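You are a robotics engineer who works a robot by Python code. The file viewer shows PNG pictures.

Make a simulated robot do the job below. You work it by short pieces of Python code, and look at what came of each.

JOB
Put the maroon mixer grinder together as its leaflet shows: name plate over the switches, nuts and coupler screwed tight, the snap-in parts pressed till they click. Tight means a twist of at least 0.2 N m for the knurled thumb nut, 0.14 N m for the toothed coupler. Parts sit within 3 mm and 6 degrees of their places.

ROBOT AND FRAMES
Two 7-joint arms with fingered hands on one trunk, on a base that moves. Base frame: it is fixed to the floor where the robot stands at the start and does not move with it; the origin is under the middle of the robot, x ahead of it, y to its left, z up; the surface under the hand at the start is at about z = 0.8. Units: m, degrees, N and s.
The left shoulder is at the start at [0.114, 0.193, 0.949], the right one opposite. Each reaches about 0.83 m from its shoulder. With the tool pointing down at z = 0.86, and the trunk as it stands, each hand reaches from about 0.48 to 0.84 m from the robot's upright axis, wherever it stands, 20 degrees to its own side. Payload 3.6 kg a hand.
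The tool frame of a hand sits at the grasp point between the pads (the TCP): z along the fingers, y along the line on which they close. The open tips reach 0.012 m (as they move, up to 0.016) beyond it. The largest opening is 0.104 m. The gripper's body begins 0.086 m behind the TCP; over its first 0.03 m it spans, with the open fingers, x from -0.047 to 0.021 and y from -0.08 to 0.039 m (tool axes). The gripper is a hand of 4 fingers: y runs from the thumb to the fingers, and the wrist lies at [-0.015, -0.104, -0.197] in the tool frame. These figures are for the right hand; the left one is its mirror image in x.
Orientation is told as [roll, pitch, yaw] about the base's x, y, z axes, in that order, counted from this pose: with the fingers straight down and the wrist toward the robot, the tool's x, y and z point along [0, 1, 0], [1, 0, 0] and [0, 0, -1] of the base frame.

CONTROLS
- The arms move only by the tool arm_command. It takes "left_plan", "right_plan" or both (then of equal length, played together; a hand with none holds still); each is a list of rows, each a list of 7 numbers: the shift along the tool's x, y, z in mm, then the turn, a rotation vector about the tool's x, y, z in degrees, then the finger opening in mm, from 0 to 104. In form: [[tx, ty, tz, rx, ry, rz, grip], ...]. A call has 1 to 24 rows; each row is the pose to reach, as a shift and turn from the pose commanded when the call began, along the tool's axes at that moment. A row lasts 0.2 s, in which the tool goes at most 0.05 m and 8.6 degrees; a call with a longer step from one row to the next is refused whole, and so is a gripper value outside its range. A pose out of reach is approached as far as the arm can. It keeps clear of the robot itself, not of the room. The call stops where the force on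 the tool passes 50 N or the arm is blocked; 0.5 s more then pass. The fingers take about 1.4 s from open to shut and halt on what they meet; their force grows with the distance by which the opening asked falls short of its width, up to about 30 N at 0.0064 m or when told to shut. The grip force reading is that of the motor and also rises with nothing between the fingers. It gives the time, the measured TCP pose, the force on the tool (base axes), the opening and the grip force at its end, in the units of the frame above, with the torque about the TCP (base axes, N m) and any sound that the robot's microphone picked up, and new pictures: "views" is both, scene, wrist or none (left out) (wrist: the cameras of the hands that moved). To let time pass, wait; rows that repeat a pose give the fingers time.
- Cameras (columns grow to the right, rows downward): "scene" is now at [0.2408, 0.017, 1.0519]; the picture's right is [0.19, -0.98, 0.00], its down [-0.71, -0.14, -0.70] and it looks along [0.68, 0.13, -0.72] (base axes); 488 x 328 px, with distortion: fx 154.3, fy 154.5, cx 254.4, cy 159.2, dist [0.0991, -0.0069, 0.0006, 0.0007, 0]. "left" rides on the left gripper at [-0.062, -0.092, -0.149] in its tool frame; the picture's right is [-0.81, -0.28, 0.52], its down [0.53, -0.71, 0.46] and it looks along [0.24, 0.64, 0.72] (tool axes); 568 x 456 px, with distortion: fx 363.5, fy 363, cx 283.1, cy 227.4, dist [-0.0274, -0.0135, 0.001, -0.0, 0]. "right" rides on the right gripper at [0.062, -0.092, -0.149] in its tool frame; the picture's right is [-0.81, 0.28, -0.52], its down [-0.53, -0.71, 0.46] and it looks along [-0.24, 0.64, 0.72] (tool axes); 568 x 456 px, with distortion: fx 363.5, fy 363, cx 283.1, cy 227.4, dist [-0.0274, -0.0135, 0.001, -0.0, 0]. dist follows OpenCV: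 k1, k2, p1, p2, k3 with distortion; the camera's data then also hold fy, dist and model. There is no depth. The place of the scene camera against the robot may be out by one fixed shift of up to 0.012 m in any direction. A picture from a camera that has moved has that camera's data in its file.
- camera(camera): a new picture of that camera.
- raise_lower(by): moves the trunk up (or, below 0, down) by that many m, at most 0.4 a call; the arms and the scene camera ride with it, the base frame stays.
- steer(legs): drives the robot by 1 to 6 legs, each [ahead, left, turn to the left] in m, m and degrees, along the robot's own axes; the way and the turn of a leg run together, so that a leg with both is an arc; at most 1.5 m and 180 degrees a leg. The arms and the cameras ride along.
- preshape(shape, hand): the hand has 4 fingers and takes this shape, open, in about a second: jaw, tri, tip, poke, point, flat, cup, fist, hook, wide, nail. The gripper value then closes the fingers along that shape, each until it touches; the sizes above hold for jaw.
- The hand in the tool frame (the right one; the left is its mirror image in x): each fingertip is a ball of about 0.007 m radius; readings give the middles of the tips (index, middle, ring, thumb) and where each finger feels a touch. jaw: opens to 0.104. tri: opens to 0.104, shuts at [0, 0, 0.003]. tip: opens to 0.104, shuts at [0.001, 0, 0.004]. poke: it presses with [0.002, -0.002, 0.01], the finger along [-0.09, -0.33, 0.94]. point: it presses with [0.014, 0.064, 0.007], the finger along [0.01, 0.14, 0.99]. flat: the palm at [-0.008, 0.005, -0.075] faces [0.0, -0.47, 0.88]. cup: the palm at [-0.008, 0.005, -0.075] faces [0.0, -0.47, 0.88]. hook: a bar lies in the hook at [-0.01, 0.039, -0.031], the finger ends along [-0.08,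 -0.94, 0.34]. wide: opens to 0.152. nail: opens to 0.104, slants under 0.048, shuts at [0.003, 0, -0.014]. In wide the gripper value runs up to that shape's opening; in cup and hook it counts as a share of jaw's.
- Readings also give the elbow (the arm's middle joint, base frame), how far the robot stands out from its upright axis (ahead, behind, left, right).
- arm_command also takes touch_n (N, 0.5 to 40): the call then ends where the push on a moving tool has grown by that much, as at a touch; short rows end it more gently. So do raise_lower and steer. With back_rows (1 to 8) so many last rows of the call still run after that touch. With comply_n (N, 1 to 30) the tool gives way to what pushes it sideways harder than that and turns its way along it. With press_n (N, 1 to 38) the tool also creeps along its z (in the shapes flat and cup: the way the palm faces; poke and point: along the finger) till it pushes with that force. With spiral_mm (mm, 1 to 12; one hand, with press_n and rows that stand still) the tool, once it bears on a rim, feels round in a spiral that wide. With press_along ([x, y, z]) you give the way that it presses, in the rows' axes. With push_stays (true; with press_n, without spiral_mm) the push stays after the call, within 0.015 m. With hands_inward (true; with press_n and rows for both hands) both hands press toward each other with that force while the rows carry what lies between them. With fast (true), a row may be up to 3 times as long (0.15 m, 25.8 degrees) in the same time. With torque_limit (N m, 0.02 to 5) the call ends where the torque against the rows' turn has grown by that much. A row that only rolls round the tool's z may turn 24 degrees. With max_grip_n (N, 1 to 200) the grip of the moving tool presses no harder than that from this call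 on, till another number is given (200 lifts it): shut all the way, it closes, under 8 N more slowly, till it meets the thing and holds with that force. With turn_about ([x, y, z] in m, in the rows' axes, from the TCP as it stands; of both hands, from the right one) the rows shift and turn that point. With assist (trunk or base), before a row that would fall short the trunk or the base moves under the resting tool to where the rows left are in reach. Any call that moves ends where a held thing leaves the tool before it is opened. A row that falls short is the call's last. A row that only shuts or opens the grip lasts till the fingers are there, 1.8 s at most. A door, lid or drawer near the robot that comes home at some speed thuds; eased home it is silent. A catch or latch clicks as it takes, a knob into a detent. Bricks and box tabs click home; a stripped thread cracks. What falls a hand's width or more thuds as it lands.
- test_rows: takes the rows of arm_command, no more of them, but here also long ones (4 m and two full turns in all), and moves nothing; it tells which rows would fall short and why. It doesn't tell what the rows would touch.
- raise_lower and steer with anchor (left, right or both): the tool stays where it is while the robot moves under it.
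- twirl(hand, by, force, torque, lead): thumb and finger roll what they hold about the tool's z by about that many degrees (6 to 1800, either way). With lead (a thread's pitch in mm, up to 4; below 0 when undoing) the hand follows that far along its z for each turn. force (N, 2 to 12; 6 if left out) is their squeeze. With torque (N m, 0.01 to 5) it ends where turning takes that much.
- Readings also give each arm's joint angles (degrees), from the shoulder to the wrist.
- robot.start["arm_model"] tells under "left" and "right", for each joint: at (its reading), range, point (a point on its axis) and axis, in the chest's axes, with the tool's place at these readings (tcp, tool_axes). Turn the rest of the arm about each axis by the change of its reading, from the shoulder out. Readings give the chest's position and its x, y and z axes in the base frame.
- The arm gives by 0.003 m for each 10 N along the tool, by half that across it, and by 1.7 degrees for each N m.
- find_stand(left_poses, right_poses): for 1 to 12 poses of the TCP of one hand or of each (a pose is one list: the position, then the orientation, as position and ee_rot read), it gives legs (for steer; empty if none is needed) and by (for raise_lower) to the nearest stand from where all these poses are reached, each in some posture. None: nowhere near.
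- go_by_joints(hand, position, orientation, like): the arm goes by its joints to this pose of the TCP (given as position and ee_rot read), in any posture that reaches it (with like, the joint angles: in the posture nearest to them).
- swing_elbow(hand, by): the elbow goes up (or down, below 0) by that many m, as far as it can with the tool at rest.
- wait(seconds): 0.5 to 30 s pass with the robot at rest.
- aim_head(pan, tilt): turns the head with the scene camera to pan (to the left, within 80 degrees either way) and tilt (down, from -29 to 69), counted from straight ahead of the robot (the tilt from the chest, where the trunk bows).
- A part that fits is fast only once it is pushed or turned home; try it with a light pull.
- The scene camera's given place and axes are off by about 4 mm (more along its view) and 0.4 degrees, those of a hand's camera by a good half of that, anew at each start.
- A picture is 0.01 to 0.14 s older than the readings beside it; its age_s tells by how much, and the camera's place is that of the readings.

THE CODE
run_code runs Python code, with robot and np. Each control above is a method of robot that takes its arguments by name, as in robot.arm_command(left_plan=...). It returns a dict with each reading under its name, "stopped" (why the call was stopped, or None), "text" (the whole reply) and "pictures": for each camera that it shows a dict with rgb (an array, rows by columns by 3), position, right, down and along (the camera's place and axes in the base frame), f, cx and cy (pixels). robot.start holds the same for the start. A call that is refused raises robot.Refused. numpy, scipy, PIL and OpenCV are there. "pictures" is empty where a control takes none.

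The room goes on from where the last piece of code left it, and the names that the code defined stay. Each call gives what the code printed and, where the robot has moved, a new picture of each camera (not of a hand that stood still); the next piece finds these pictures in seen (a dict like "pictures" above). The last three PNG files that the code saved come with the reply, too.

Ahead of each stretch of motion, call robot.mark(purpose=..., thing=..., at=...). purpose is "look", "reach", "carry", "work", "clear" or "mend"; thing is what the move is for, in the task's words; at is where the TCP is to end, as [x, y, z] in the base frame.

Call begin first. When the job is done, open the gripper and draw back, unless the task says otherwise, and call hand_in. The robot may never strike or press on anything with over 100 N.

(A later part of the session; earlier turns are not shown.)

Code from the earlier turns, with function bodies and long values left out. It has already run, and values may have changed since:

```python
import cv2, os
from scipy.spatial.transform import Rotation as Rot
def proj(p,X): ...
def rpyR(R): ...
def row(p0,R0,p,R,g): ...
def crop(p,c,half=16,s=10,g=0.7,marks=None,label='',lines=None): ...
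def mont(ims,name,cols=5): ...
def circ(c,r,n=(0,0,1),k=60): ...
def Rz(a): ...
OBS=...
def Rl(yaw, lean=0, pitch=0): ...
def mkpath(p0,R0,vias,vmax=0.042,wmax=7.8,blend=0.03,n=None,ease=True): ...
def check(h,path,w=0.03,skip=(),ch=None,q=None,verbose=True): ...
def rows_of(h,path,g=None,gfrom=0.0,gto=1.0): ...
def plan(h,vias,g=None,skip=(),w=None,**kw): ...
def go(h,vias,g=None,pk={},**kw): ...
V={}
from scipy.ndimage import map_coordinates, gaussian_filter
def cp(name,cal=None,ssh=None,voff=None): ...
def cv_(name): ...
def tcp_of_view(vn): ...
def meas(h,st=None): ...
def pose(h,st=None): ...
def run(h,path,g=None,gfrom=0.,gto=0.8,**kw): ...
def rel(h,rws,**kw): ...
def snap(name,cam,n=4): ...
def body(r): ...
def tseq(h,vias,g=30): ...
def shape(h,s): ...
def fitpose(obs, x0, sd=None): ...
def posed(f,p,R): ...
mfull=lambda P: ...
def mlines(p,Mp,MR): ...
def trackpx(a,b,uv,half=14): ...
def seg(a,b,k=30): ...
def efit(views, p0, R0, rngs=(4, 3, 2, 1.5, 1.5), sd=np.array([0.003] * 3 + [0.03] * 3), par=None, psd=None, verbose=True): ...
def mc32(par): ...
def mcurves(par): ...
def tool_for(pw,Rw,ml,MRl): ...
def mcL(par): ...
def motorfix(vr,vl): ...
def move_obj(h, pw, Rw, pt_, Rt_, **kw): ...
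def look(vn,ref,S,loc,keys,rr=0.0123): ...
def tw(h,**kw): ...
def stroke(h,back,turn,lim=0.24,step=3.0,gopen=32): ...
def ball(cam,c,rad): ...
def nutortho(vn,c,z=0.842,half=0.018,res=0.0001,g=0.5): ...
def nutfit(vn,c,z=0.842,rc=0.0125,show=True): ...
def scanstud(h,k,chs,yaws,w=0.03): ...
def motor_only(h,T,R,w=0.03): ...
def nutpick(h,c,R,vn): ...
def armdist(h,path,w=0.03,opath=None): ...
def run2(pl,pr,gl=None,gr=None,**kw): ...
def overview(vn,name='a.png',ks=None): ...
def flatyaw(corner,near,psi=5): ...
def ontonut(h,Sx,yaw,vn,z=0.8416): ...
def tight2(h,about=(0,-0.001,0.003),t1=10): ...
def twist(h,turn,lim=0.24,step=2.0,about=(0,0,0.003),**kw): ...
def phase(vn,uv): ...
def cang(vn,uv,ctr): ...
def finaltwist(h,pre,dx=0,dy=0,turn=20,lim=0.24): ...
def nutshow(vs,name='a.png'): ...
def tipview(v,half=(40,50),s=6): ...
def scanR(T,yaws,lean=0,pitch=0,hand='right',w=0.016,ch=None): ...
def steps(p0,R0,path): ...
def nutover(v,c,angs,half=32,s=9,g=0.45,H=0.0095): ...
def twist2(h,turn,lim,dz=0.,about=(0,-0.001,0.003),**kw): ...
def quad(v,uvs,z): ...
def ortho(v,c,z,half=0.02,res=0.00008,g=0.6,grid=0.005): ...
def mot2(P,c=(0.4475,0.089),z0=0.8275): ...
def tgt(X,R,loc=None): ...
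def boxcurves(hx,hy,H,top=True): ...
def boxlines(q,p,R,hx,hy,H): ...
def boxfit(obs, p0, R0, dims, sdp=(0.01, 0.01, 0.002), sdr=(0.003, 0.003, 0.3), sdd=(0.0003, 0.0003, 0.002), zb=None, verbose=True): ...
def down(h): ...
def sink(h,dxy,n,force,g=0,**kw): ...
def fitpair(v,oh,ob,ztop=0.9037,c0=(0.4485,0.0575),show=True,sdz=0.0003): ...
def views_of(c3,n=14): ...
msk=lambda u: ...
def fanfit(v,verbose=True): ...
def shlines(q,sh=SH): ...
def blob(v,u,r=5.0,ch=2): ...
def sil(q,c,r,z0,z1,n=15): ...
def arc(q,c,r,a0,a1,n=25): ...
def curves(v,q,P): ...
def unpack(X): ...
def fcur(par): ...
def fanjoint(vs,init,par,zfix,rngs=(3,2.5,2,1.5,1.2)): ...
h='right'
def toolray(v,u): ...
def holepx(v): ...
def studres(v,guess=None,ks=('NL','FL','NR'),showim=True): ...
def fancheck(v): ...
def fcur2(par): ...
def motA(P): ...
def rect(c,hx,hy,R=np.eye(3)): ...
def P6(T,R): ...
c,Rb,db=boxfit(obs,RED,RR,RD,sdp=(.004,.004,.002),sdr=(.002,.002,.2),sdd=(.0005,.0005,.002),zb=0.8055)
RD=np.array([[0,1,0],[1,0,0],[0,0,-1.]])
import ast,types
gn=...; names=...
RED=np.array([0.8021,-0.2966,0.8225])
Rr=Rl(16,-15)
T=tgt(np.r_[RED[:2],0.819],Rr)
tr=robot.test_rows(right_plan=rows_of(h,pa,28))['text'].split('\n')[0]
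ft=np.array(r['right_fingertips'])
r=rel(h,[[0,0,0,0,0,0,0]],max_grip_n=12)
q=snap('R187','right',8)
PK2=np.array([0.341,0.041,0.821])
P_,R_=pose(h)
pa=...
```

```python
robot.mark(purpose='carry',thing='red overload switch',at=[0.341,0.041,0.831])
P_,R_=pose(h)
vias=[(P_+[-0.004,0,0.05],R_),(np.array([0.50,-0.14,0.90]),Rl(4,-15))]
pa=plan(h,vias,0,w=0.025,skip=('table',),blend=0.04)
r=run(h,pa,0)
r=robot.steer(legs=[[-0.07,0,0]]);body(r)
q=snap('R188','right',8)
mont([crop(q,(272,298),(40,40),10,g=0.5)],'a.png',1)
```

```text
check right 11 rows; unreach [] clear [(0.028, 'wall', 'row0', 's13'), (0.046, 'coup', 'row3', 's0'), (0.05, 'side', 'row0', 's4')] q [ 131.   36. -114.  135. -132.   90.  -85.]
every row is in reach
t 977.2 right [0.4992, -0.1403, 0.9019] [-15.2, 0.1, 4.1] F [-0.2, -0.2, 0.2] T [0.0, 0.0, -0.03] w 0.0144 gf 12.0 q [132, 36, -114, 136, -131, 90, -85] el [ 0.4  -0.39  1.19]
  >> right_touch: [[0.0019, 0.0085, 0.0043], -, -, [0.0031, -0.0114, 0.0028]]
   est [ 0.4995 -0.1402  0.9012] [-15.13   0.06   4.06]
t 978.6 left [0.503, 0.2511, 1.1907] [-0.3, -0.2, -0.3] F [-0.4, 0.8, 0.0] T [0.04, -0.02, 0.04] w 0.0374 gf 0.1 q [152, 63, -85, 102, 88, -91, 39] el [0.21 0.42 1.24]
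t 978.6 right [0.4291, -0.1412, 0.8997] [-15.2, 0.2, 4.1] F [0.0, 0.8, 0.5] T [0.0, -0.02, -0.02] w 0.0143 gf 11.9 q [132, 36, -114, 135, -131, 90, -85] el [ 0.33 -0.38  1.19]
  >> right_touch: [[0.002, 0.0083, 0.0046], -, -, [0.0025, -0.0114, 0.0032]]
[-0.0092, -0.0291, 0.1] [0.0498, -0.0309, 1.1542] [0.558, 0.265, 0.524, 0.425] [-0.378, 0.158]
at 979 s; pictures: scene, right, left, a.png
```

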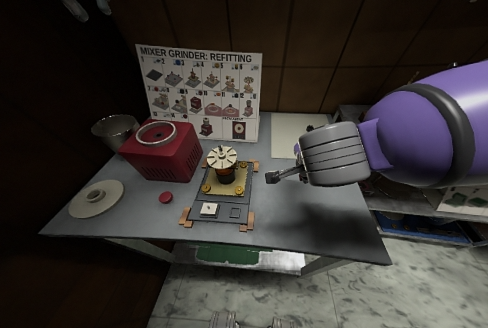

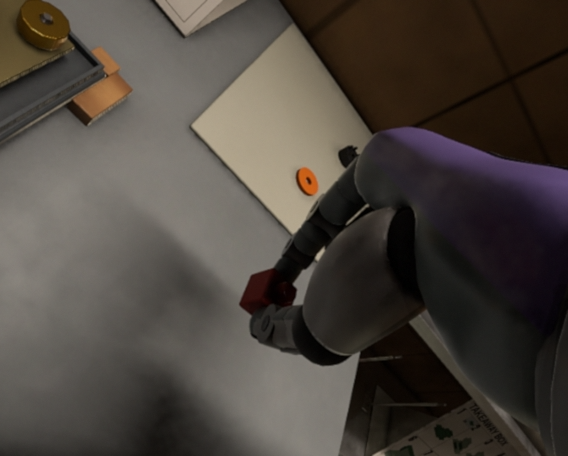

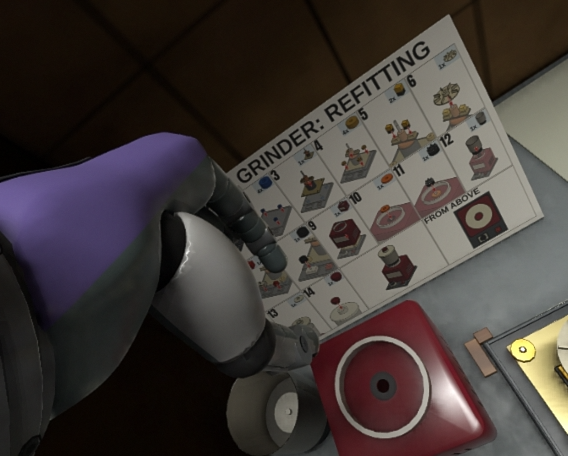

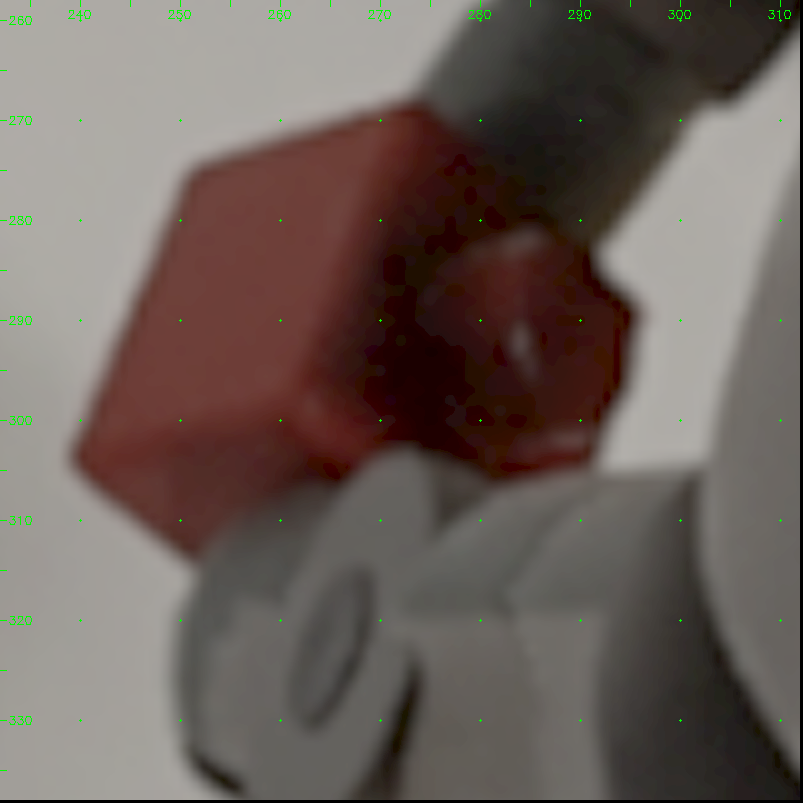

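```python
snap('L43','left',6);snap('S23','scene',6)
q=cp('R188');P_,R_=tcp_of_view('R188')
c,Rb,db=boxfit([(q,[(1,1,0,273.8,267.2),(1,1,1,251,274.3),(-1,1,1,238.3,303.8),(-1,1,0,260.8,299.5),(1,-1,0,297,289.3)])],P_+[0,0,0.0005],Rz(4),(0.0095,0.0095,0.0167),sdp=(.002,.003,.001),sdr=(.08,.08,.2),sdd=(.0002,.0002,.0003))
LS=(R_.T@(c-P_),R_.T@Rb);print((LS[0]*1000).round(2))
mont([crop(q,(272,298),(40,40),10,g=0.5,lines=boxlines(q,c,Rb,*db))],'a.png',1)
Rq=LS[1].T.copy();print(rpyR(Rq))
Tq=PK2+[0,0,0.012+0.0172]-Rq@LS[0]
vias=[(np.array([0.345,-0.04,0.885]),Rq),(Tq+[0,0,0.015],Rq),(Tq,Rq)]
pa=mkpath(*pose(h),vias,blend=0.03);check(h,pa,0.025,skip=('table',))
print(robot.test_rows(right_plan=rows_of(h,pa+[(Tq-[0,0,0.021],Rq)],0))['text'][:600].split('time_s')[0])
```

```text
box top [ 0.4289 -0.1391  0.9003] rpy [ 1.2 -0.7  3.6] dims [18.9 19.1 16.8] rms 0.27
[ 1.19  0.08 -0.81]
[-16.4177   0.8685   0.5475]
check right 7 rows; unreach [] clear [(0.017, 'nNR', 'row6', 's0'), (0.023, 'motor', 'row6', 's0'), (0.046, 'sw', 'row6', 's4')] q [ 119.   -6. -109.  117. -122.  107.  -61.]
every row is in reach
right fingertips at the last pose, as now bent (base frame): [[0.355, 0.04, 0.824], [0.339, 0.049, 0.888], [0.338, 0.034, 0.899], [0.325, 0.04, 0.826]]
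at 979 s; pictures: scene, a.png
```

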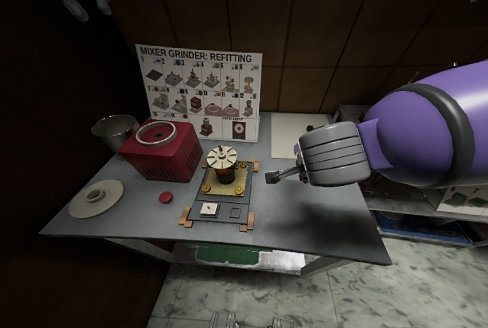

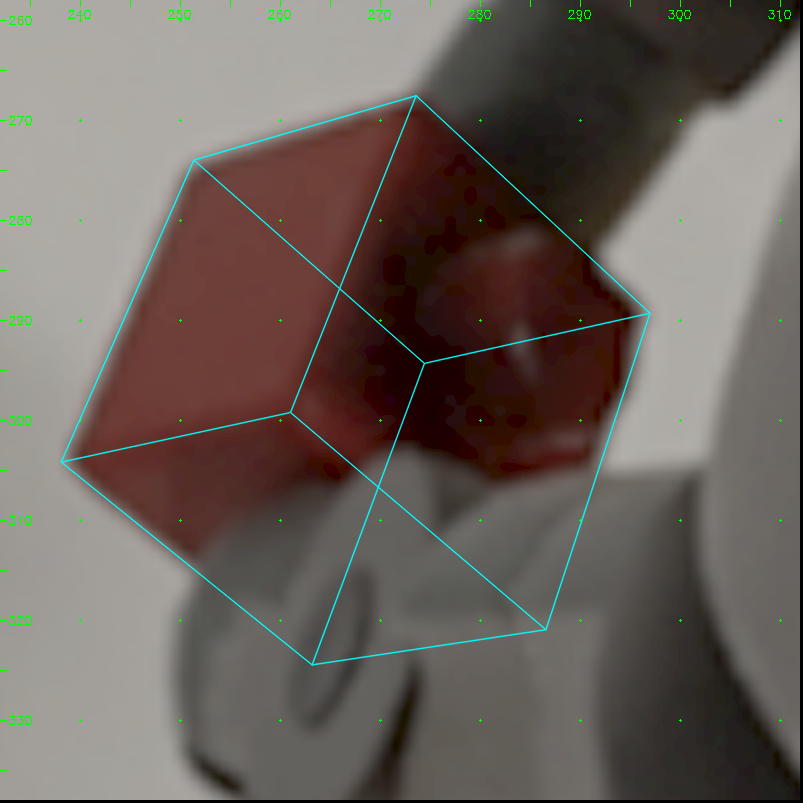

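```python
Rq=Rl(0.5,-15.7,0)
Tq=PK2+[0,0,0.010+0.0172]-Rq@LS[0]
vias=[(np.array([0.345,-0.04,0.885]),Rq),(Tq+[0,0,0.015],Rq),(Tq,Rq)]
r=go(h,vias,0,pk=dict(blend=0.03))
q=snap('R189','right',8);P2,R2=tcp_of_view('R189')
c2,Rb2=P2+R2@LS[0],R2@LS[1];print(c2-Rb2[:,2]*0.0168)
mont([crop(q,(255,298),(45,45),9,g=0.4,lines=boxlines(q,c2,Rb2,*db)+[proj(q,rect(PK2,0.014,0.014))]),ortho('R189',PK2[:2],0.821,half=0.028,res=0.00007,g=0.4)],'a.png',2)
```

```text
t 980.5 right [0.3399, 0.0392, 0.8459] [-15.6, 0.0, 0.7] F [-0.2, 0.1, -1.0] T [-0.02, -0.03, 0.02] w 0.0143 gf 11.6 q [115, -5, -107, 118, -126, 110, -62] el [ 0.38 -0.17  1.11]
  >> right_touch: [[0.0023, 0.01, 0.0041], -, -, [0.0025, -0.0101, 0.0037]]
   est [0.3404 0.0394 0.8468] [-15.65   0.     0.6 ]
[0.341  0.0413 0.8304]
at 981 s; pictures: scene, right, a.png
```

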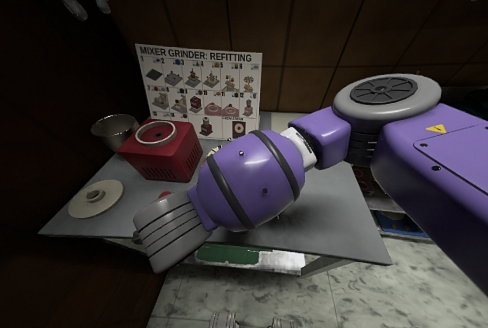

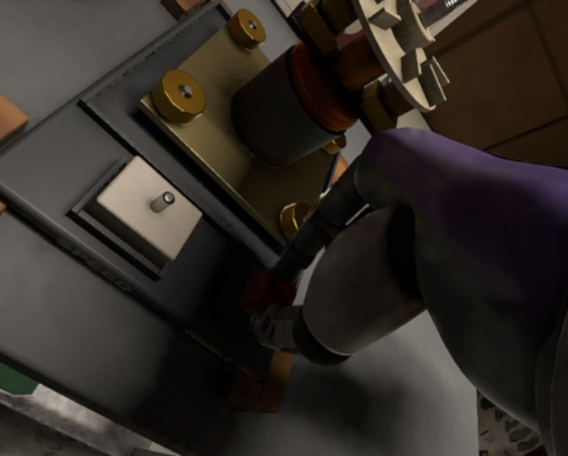

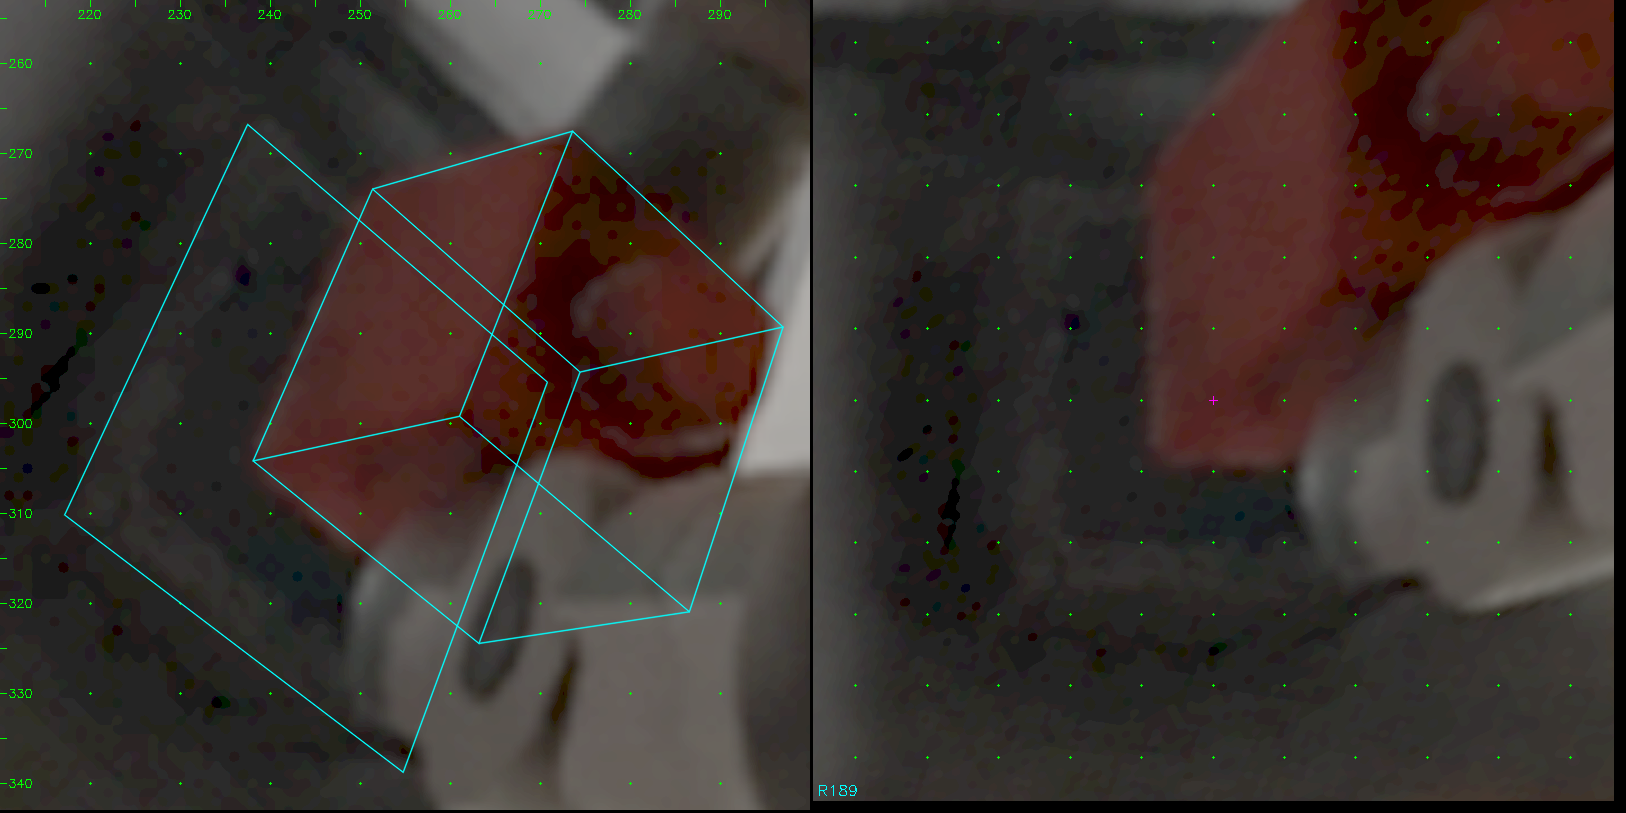

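```python
def snapf(name,cam,n=24):
    ps=[robot.camera(camera=cam)['pictures'][cam]['rgb'].astype(np.float32) for i in range(n)]
    q=snap(name,cam,2);V[name]['f32']=np.mean(ps,0);V[name]['rgb']=V[name]['f32'].round().astype(np.uint8);return cp(name)
def orthod(v,c,z,half=0.025,res=0.00007,lo=0,hi=25,grid=0.005,sig=0.5):
    q=cv_(v);o=np.arange(-half,half,res);Xg,Yg=np.meshgrid(-o,-o,indexing='ij')
    W=np.stack([c[0]+Xg,c[1]+Yg,np.full_like(Xg,z)],-1);u=proj(q,W.reshape(-1,3)).reshape(W.shape[:2]+(2,)).astype(np.float32)
    g=gaussian_filter(V[v].get('f32',V[v]['rgb'].astype(np.float32))@np.array([0.3,0.59,0.11],np.float32),sig)
    im=cv2.remap(g,u[...,0],u[...,1],cv2.INTER_CUBIC);im=(np.clip((im-lo)/(hi-lo),0,1)**0.7*255).astype(np.uint8);im=np.dstack([im]*3).copy();n=im.shape[0]//2;k=int(half/grid)
    for i in range(-k,k+1):
        for j in range(-k,k+1): cv2.drawMarker(im,(int(n+i*grid/res),int(n+j*grid/res)),(0,255,0) if (i or j) else (255,0,255),cv2.MARKER_CROSS,3 if (i or j) else 9,1)
    return im
q=snapf('R189','right',24)
mont([orthod('R189',PK2[:2],0.821,hi=12),ortho('R189',(0.341,0.111),0.821,half=0.028,res=0.00007,g=0.45)],'a.png',2)
```

```text
at 981 s; pictures: a.png
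```

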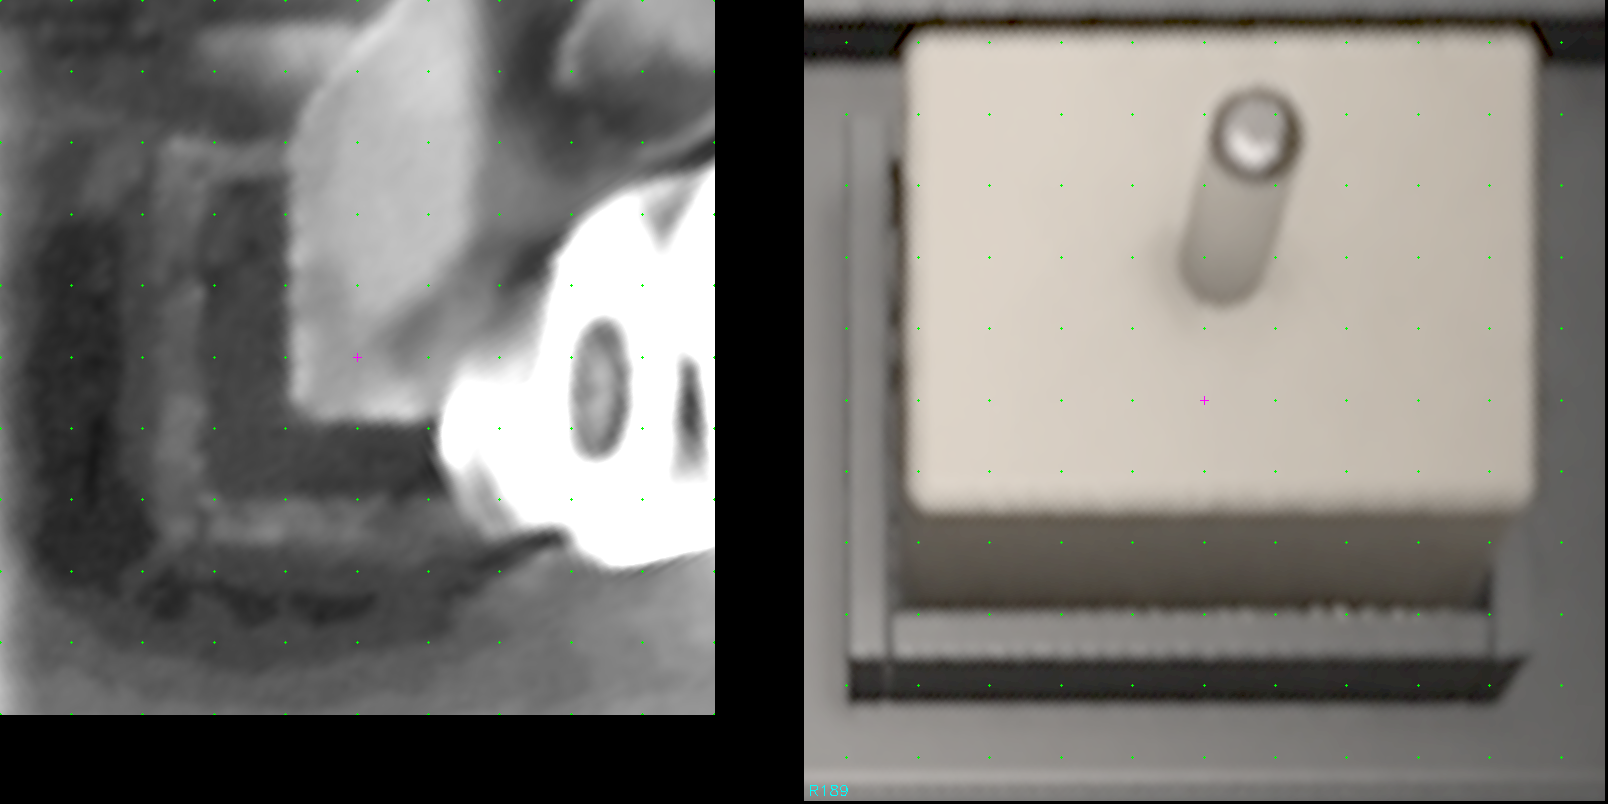

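```python
P_,R_=pose(h)
r=go(h,[(P_+[0.0013,-0.0003,-0.0072],R_)],0,pk=dict(vmax=0.005))
q=snapf('R190','right',24);print(q['position'],pose(h)[0])
mont([orthod('R190',PK2[:2],0.821,hi=12),crop(q,(255,298),(40,40),9,g=0.4,lines=boxlines(q,pose(h)[0]+pose(h)[1]@LS[0],pose(h)[1]@LS[1],*db))],'a.png',2)
```

```text
t 981.4 right [0.3418, 0.039, 0.84] [-15.6, 0.1, 0.7] F [0.7, 0.7, 1.1] T [0.01, 0.0, -0.02] w 0.0143 gf 11.8 q [110, -4, -105, 118, -131, 113, -66] el [ 0.37 -0.18  1.08]
  >> right_touch: [[0.0018, 0.0103, 0.005], -, -, [0.0022, -0.0102, 0.0024]]
   est [0.3421 0.0395 0.8396] [-15.59   0.03   0.66]
[0.2497 0.1368 0.9653] [0.3422 0.0394 0.8397]
at 981 s; pictures: scene, right, a.png
```

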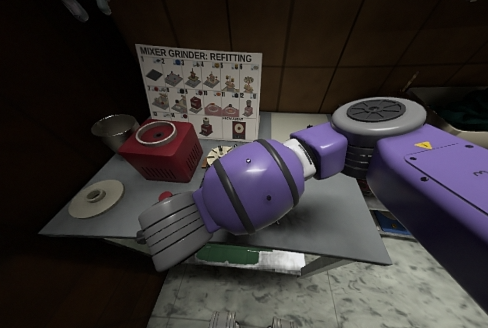

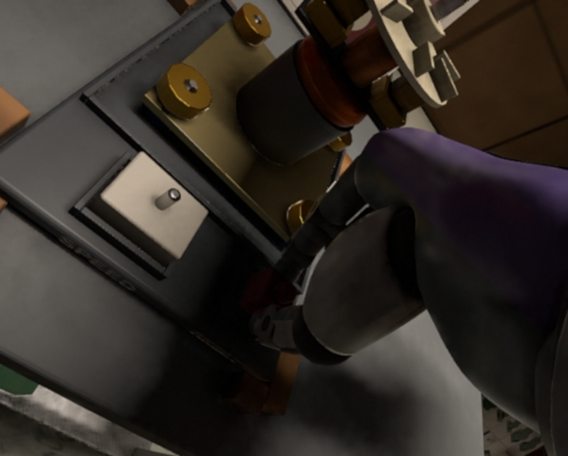

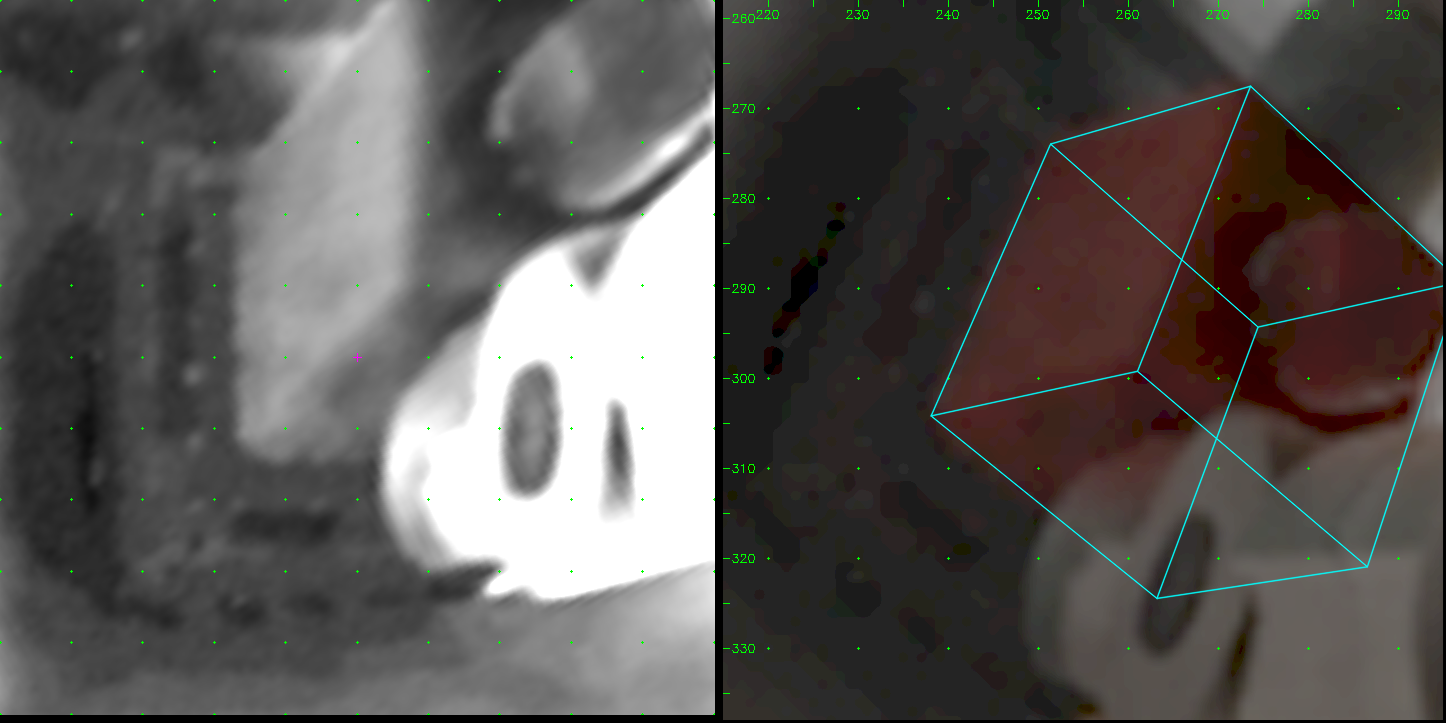

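```python
def oshift(va,vb,c,z,half=0.02,res=0.0001,mask=None):
    A=np.sqrt(nutortho(va,c,z=z,half=half,res=res).astype(np.float32));B=np.sqrt(nutortho(vb,c,z=z,half=half+0.004,res=res).astype(np.float32))
    m=cv2.matchTemplate(B,A,cv2.TM_CCOEFF_NORMED);_,mx,_,l=cv2.minMaxLoc(m);k=0.004/res
    return np.array([-(l[1]-k)*res,-(l[0]-k)*res])*1000,round(mx,3)
print(oshift('R189','R190',(0.322,0.134),0.821,0.004),oshift('R189','R190',(0.322,0.090),0.821,0.004),oshift('R189','R190',(0.3415,0.111),0.8445,0.004))
P_,R_=pose(h)
pa=[(P_+[0,-0.0002,-z],R_) for z in (0.0015,0.003,0.0045,0.006,0.0075,0.009,0.0105,0.012)]
print(robot.test_rows(right_plan=rows_of(h,pa,0))['text'].split('\n')[0])
```

```text
(array([-0.4, -0.3]), 0.995) (array([-0.4, -0. ]), 0.993) (array([-0.7, -0.2]), 0.99)
every row is in reach
at 981 s; pictures: scene
```

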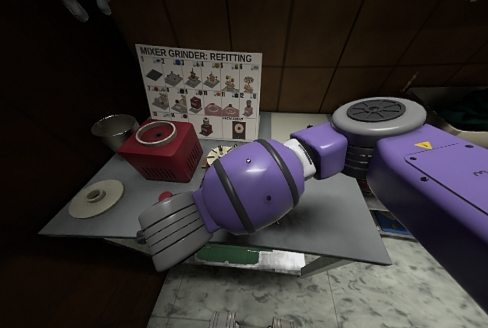

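```python
pa=[(P_+[-0.0004,-0.0004,-z],R_) for z in (0.0005,0.002,0.0035,0.005,0.0065,0.008,0.0095,0.011,0.0125)]
r=run(h,pa,0,touch_n=4)
q=snapf('R191','right',16)
mont([orthod('R191',PK2[:2],0.821,hi=12),crop(q,(255,298),(40,40),9,g=0.4,lines=boxlines(q,pose(h)[0]+pose(h)[1]@LS[0],pose(h)[1]@LS[1],*db))],'a.png',2)
```

```text
STOP: stopped in row 6 (right hand): the force on the tool changed by as much as was asked; the commanded pose now lies on the row's line, as far along as the tool got
t 983.0 right [0.3402, 0.0406, 0.8374] [-15.6, 0.0, 0.7] F [0.2, 0.3, 2.4] T [0.01, 0.01, 0.0] w 0.0144 gf 11.0 q [108, -3, -105, 118, -133, 114, -67] el [ 0.37 -0.18  1.07]
  >> right_touch: [[0.0019, 0.0099, 0.0039], -, -, [0.002, -0.0097, 0.0033]]
   est [0.3418 0.0396 0.8374] [-15.58   0.03   0.67]
at 983 s; pictures: scene, a.png
```

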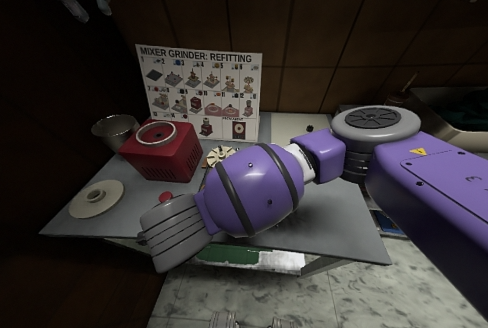

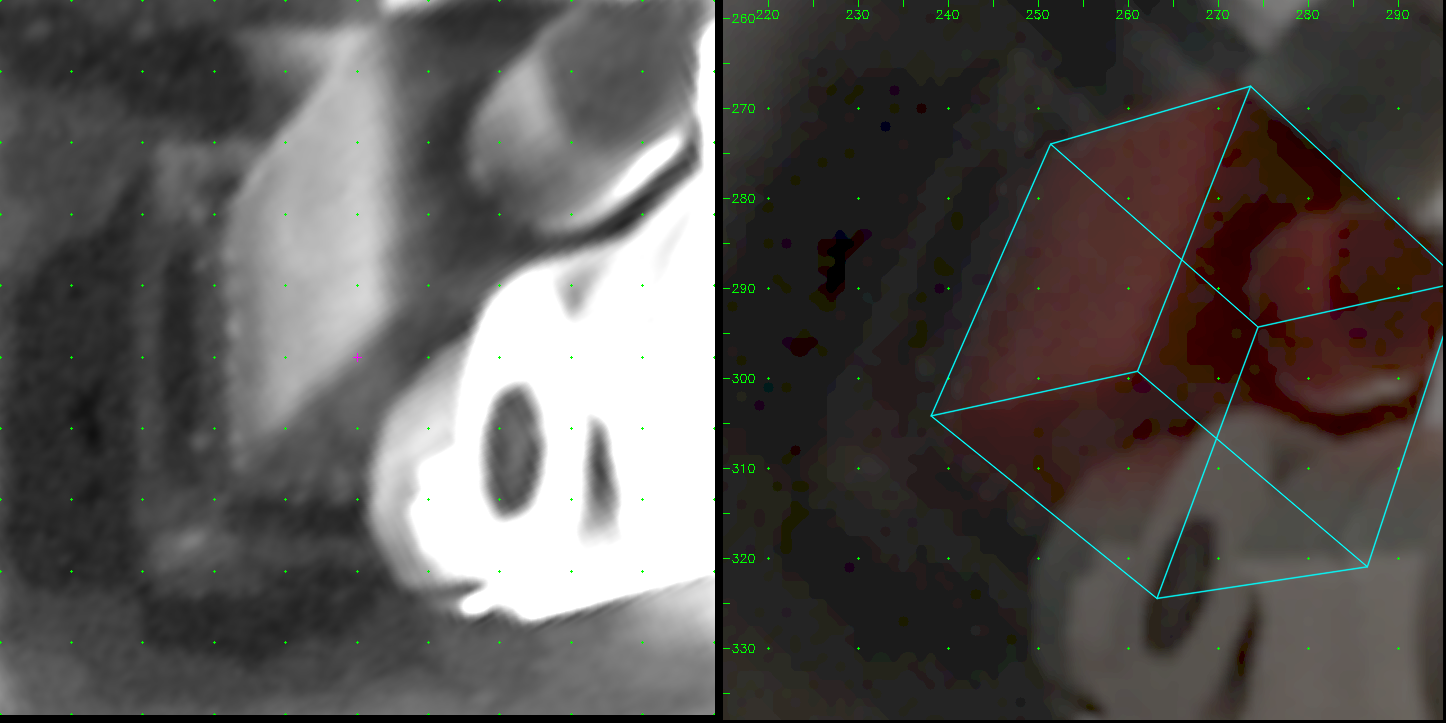

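```python
print(oshift('R189','R191',(0.322,0.134),0.821,0.004),oshift('R189','R191',(0.322,0.090),0.821,0.004),oshift('R189','R191',(0.3415,0.111),0.8445,0.004))
P_,R_=tcp_of_view('R191');c2,Rb2=P_+R_@LS[0],R_@LS[1];print(c2-Rb2[:,2]*0.0168)
def redmap(v,c,half=40,s=10):
    f=V[v].get('f32',V[v]['rgb'].astype(np.float32));d=gaussian_filter(f[...,0]-0.5*(f[...,1]+f[...,2]),0.4)
    q=dict(cp(v));q['rgb']=np.dstack([(np.clip(d/15,0,1)*255).astype(np.uint8)]*3);return q
mont([crop(redmap(v,0),(262,295),(35,35),9,g=0.8,lines=boxlines(cp(v),tcp_of_view(v)[0]+tcp_of_view(v)[1]@LS[0],tcp_of_view(v)[1]@LS[1],*db)[1:2],label=v) for v in ('R189','R190','R191')],'a.png',3)
mont([orthod('R191',PK2[:2],0.821,hi=7,lo=0.5,sig=0.7),orthod('R183',PK2[:2],0.821,hi=50)],'b.png',2)
```

```text
(array([ 0.1, -0.4]), 0.992) (array([ 0.1, -0.2]), 0.988) (array([ 0.1, -0.3]), 0.989)
[0.3421 0.0412 0.8215]
at 983 s; pictures: a.png, b.png
```

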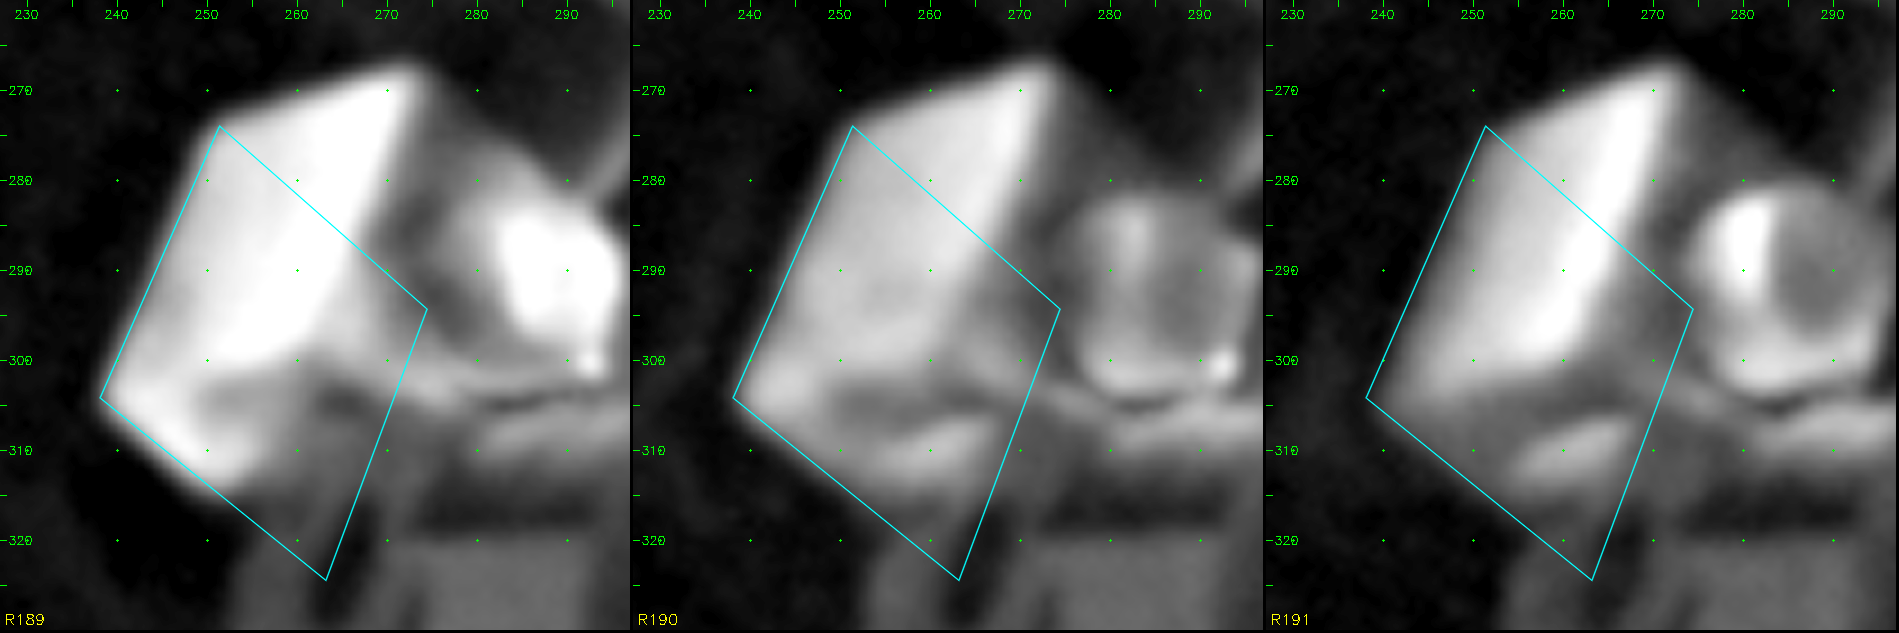

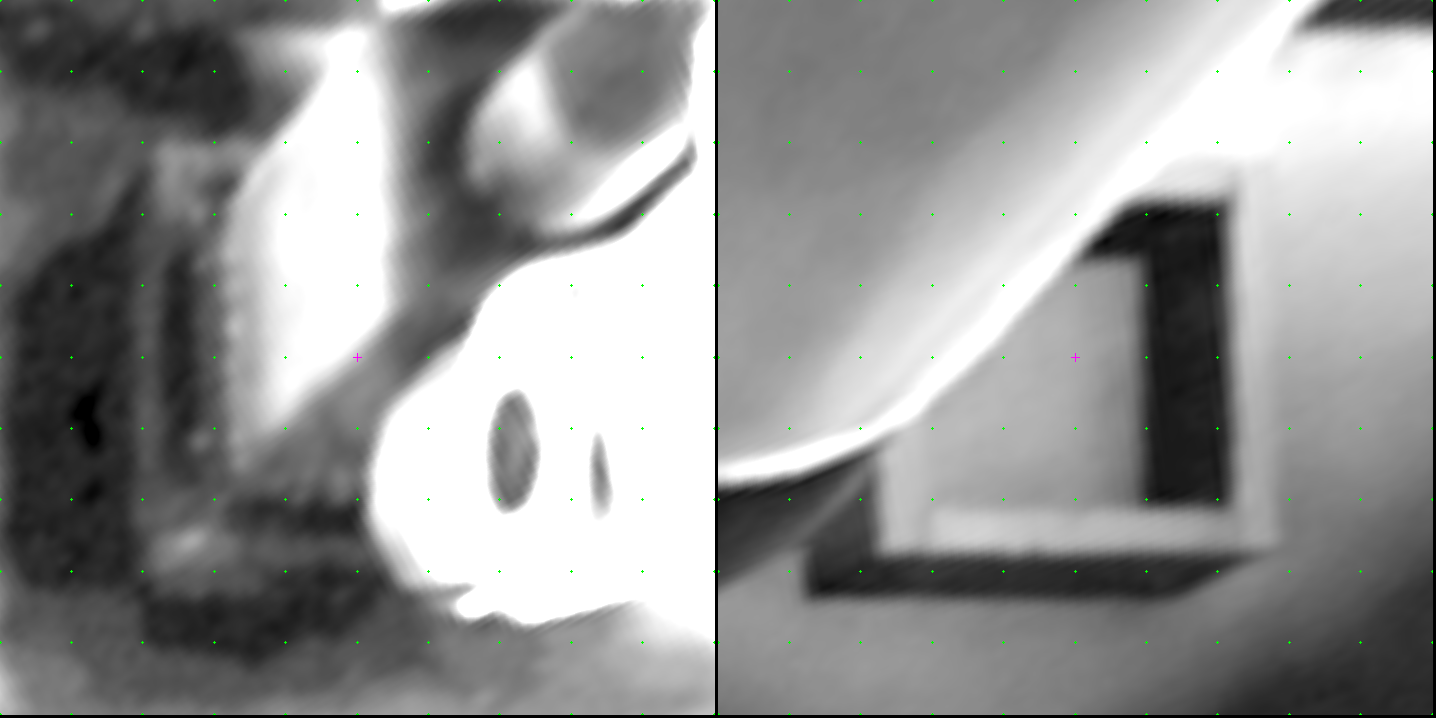

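```python
P_,R_=pose(h);Rx_=lambda a:Rot.from_euler('x',a,degrees=True).as_matrix()
pv=P_+R_@np.array([0.002,0,0.0037])
def about(P,R,pv,Q,d): return pv+Q@(P-pv)+d,Q@R
pa=[about(P_,R_,pv,Rx_(a),np.array(d)/1000) for a,d in ((0.5,(0,0.1,1.0)),(1.5,(0.2,0.7,1.0)),(1.5,(0.2,0.9,1.0)),(1.5,(0.2,0.9,0)),(1.5,(0.2,0.9,-1.5)),(1.5,(0.2,0.8,-3)),(1.5,(0.2,0.7,-4.5)),(1.5,(0.2,0.7,-6)),(1.5,(0.2,0.7,-7.5)),(1.5,(0.2,0.7,-9)))]
r=run(h,pa[:3],0)
r=run(h,[(pose(h)[0]+p-pa[2][0],R) for p,R in pa[3:]],0,touch_n=4)
q=snapf('R192','right',16)
mont([orthod('R192',PK2[:2],0.821,hi=12),crop(redmap('R192',0),(262,295),(35,35),9,g=0.8,lines=boxlines(q,pose(h)[0]+pose(h)[1]@LS[0],pose(h)[1]@LS[1],*db)[1:2])],'a.png',2)
```

```text
t 983.9 right [0.3411, 0.0395, 0.8393] [-14.2, 0.2, 0.7] F [0.1, -0.2, -0.1] T [-0.02, 0.02, -0.04] w 0.0143 gf 11.4 q [106, -2, -103, 118, -135, 115, -68] el [ 0.37 -0.18  1.07]
  >> right_touch: [[0.0024, 0.0099, 0.0036], -, -, [0.002, -0.0104, 0.0027]]
   est [0.3419 0.0403 0.839 ] [-14.09   0.03   0.67]
STOP: stopped in row 7 (right hand): the force on the tool changed by as much as was asked; the commanded pose now lies on the row's line, as far along as the tool got
t 985.9 right [0.3412, 0.0397, 0.8326] [-14.3, 0.2, 0.8] F [-0.6, -0.5, 1.5] T [-0.03, -0.02, 0.0] w 0.0144 gf 11.8 q [106, -2, -104, 118, -136, 114, -68] el [ 0.37 -0.18  1.06]
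  >> right_touch: [[0.0023, 0.0096, 0.0052], -, -, [0.002, -0.0107, 0.0032]]
   est [0.3418 0.0401 0.8326] [-14.1    0.03   0.69]
at 986 s; pictures: scene, right, a.png
```

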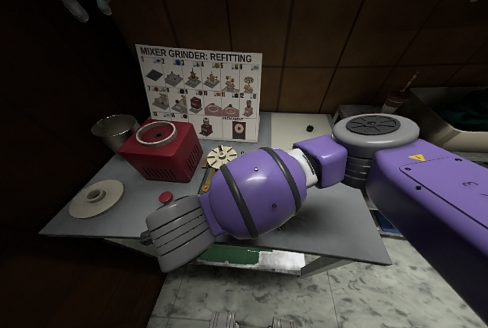

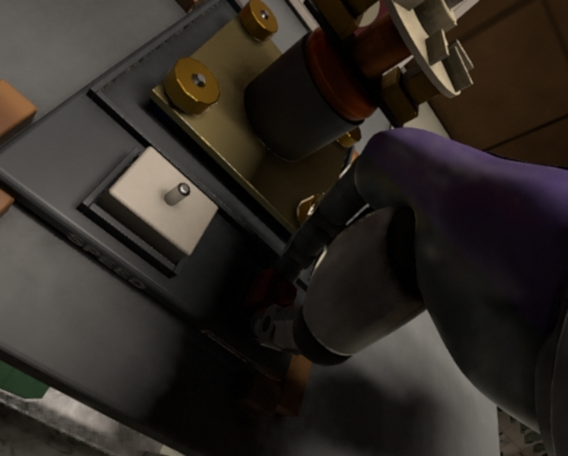

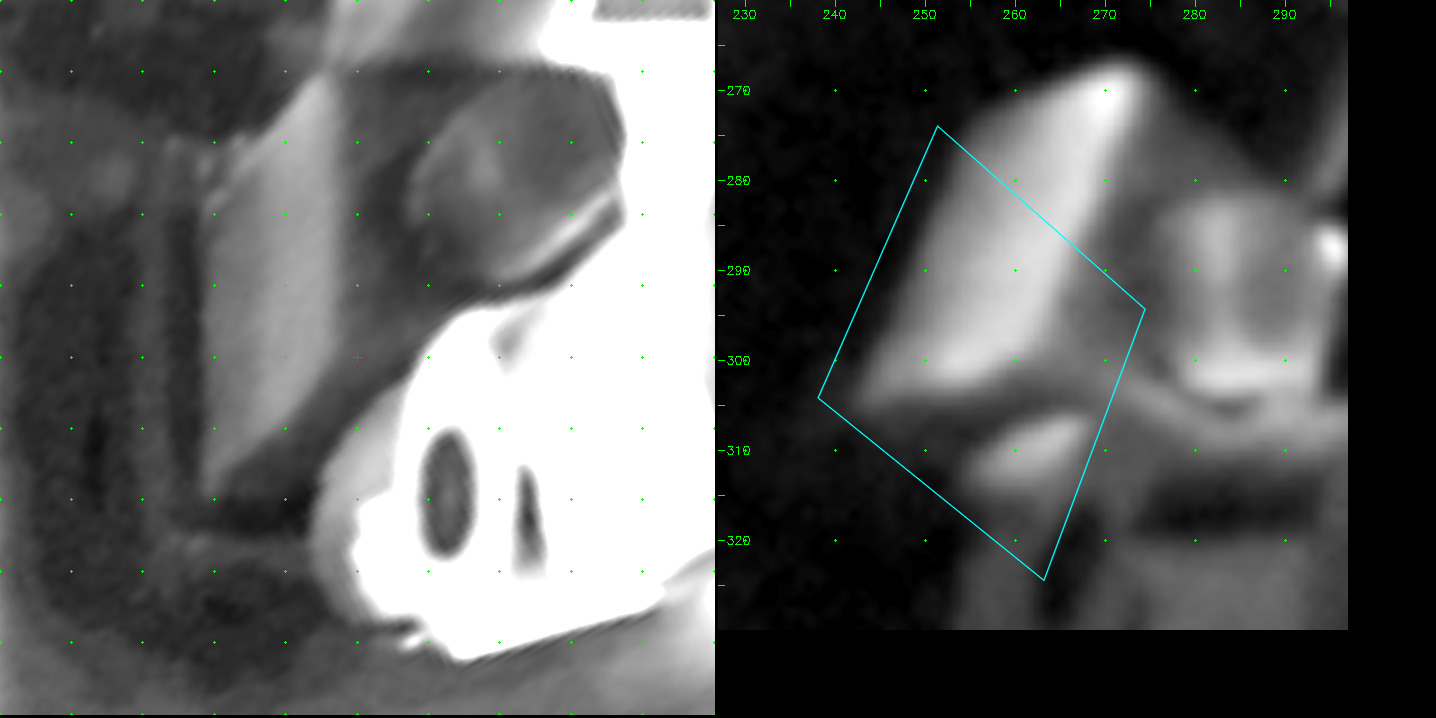

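```python
robot.mark(purpose='work',thing='red overload switch',at=[0.3418,0.040,0.830])
P_,R_=pose(h)
r=run(h,[(P_+[0,0,-z],R_) for z in (0.001,0.002,0.003,0.004,0.005,0.006)],0,touch_n=11,max_grip_n=18)
q=snapf('R193','right',8)
mont([orthod('R193',PK2[:2],0.821,hi=12),crop(redmap('R193',0),(262,295),(35,35),9,g=0.8)],'a.png',2)
```

```text
STOP: stopped in row 6 (right hand): the force on the tool changed by as much as was asked; the commanded pose now lies on the row's line, as far along as the tool got
t 987.9 right [0.3418, 0.0403, 0.8328] [-14.3, -0.1, 0.7] F [0.0, 0.4, 1.9] T [-0.01, -0.01, 0.0] w 0.0138 gf 17.7 q [104, -2, -104, 118, -137, 115, -68] el [ 0.37 -0.19  1.06]
  >> right_touch: [[0.001, 0.0096, 0.0042], -, -, [0.0008, -0.0113, 0.0031]]
   est [0.3419 0.0401 0.8328] [-14.15   0.03   0.69]
at 988 s; pictures: scene, a.png
```

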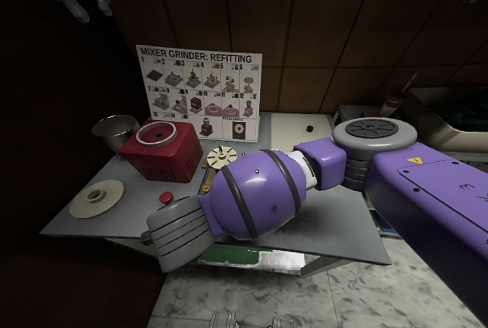

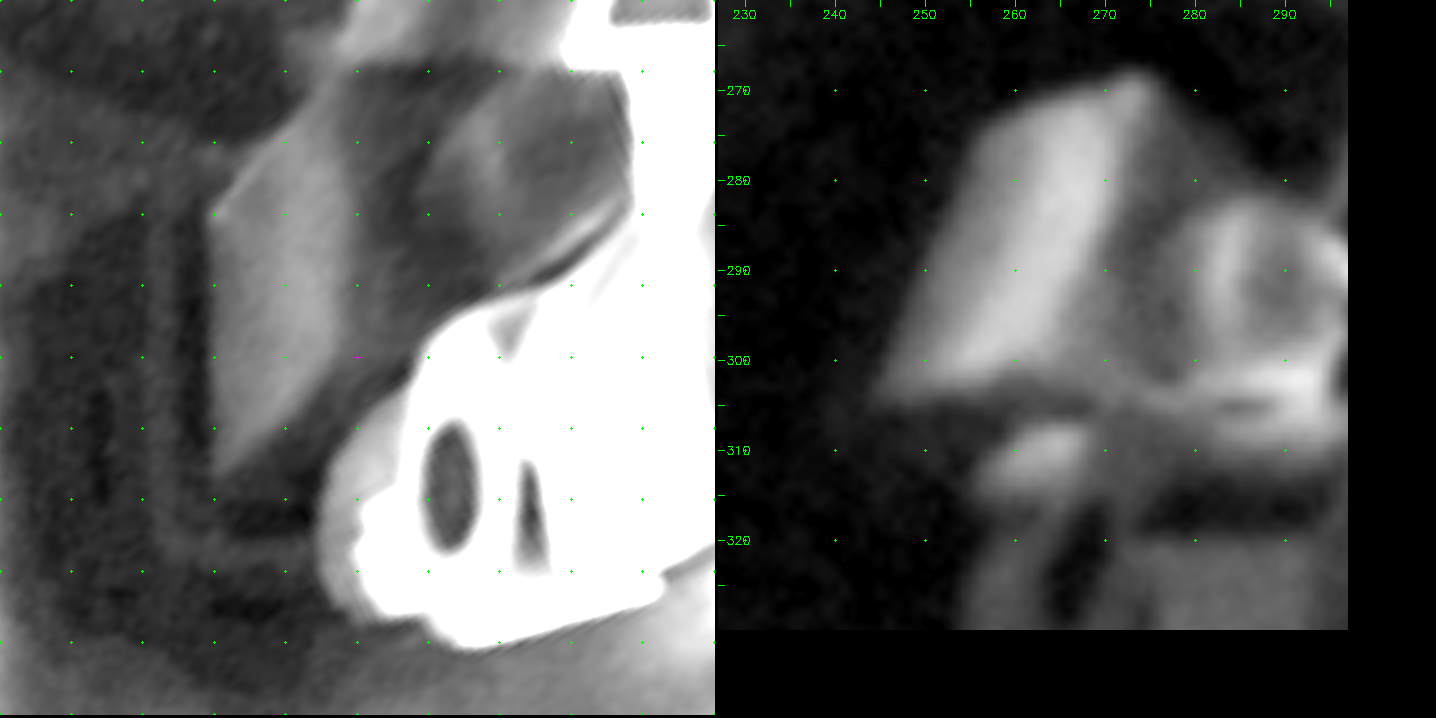

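```python
P_,R_=pose(h)
r=rel(h,[[0,0,0,0,0,0,28]])
P_,R_=pose(h);Rq=Rl(0.5,-5)
Tp=tgt(np.array([0.3423-0.004,0.0410,0.839+0.0035]),Rq,(0.0005,0,0.0115))
pa=[(P_+[0,0,0.010],Rl(0.6,-12)),(P_+[-0.002,0,0.020],Rl(0.6,-8)),(Tp,Rq)]
r=rel(h,[row(P_,R_,p,R,g) for (p,R),g in zip(pa,(28,28,20))]+[row(P_,R_,Tp,Rq,0)],max_grip_n=8)
q=snapf('R194','right',8);P_,R_=tcp_of_view('R194');ft=np.array(r['right_fingertips']);print(ft)
mont([crop(q,(270,298),(45,45),8,g=0.4,lines=[ball(q,P_+R_@ft[k],0.007) for k in (0,3)]+[proj(q,circ((0.3423,0.041,0.839),0.005))])],'a.png',2)
```

```text
t 989.4 right [0.3418, 0.0401, 0.831] [-14.3, -0.1, 0.7] F [-0.3, 0.0, 0.4] T [0.0, -0.02, -0.02] w 0.0281 gf 0.0 q [104, -2, -104, 118, -137, 115, -68] el [ 0.37 -0.19  1.06]
   est [0.3419 0.0402 0.832 ] [-14.17  -0.01   0.7 ]
t 991.9 right [0.3391, 0.0418, 0.8537] [-5.0, 0.1, 0.4] F [0.1, 0.1, 0.0] T [-0.02, -0.01, 0.01] w 0.0 gf 8.1 q [110, 3, -103, 125, -135, 109, -61] el [ 0.38 -0.21  1.08]
   est [0.3384 0.0415 0.8539] [-5.    0.02  0.48]
[[ 0.0022  0.0031  0.0041]
 [-0.0095 -0.0038 -0.05  ]
 [-0.0249 -0.0065 -0.0585]
 [-0.0006 -0.0064  0.0036]]
at 992 s; pictures: scene, right, a.png
```

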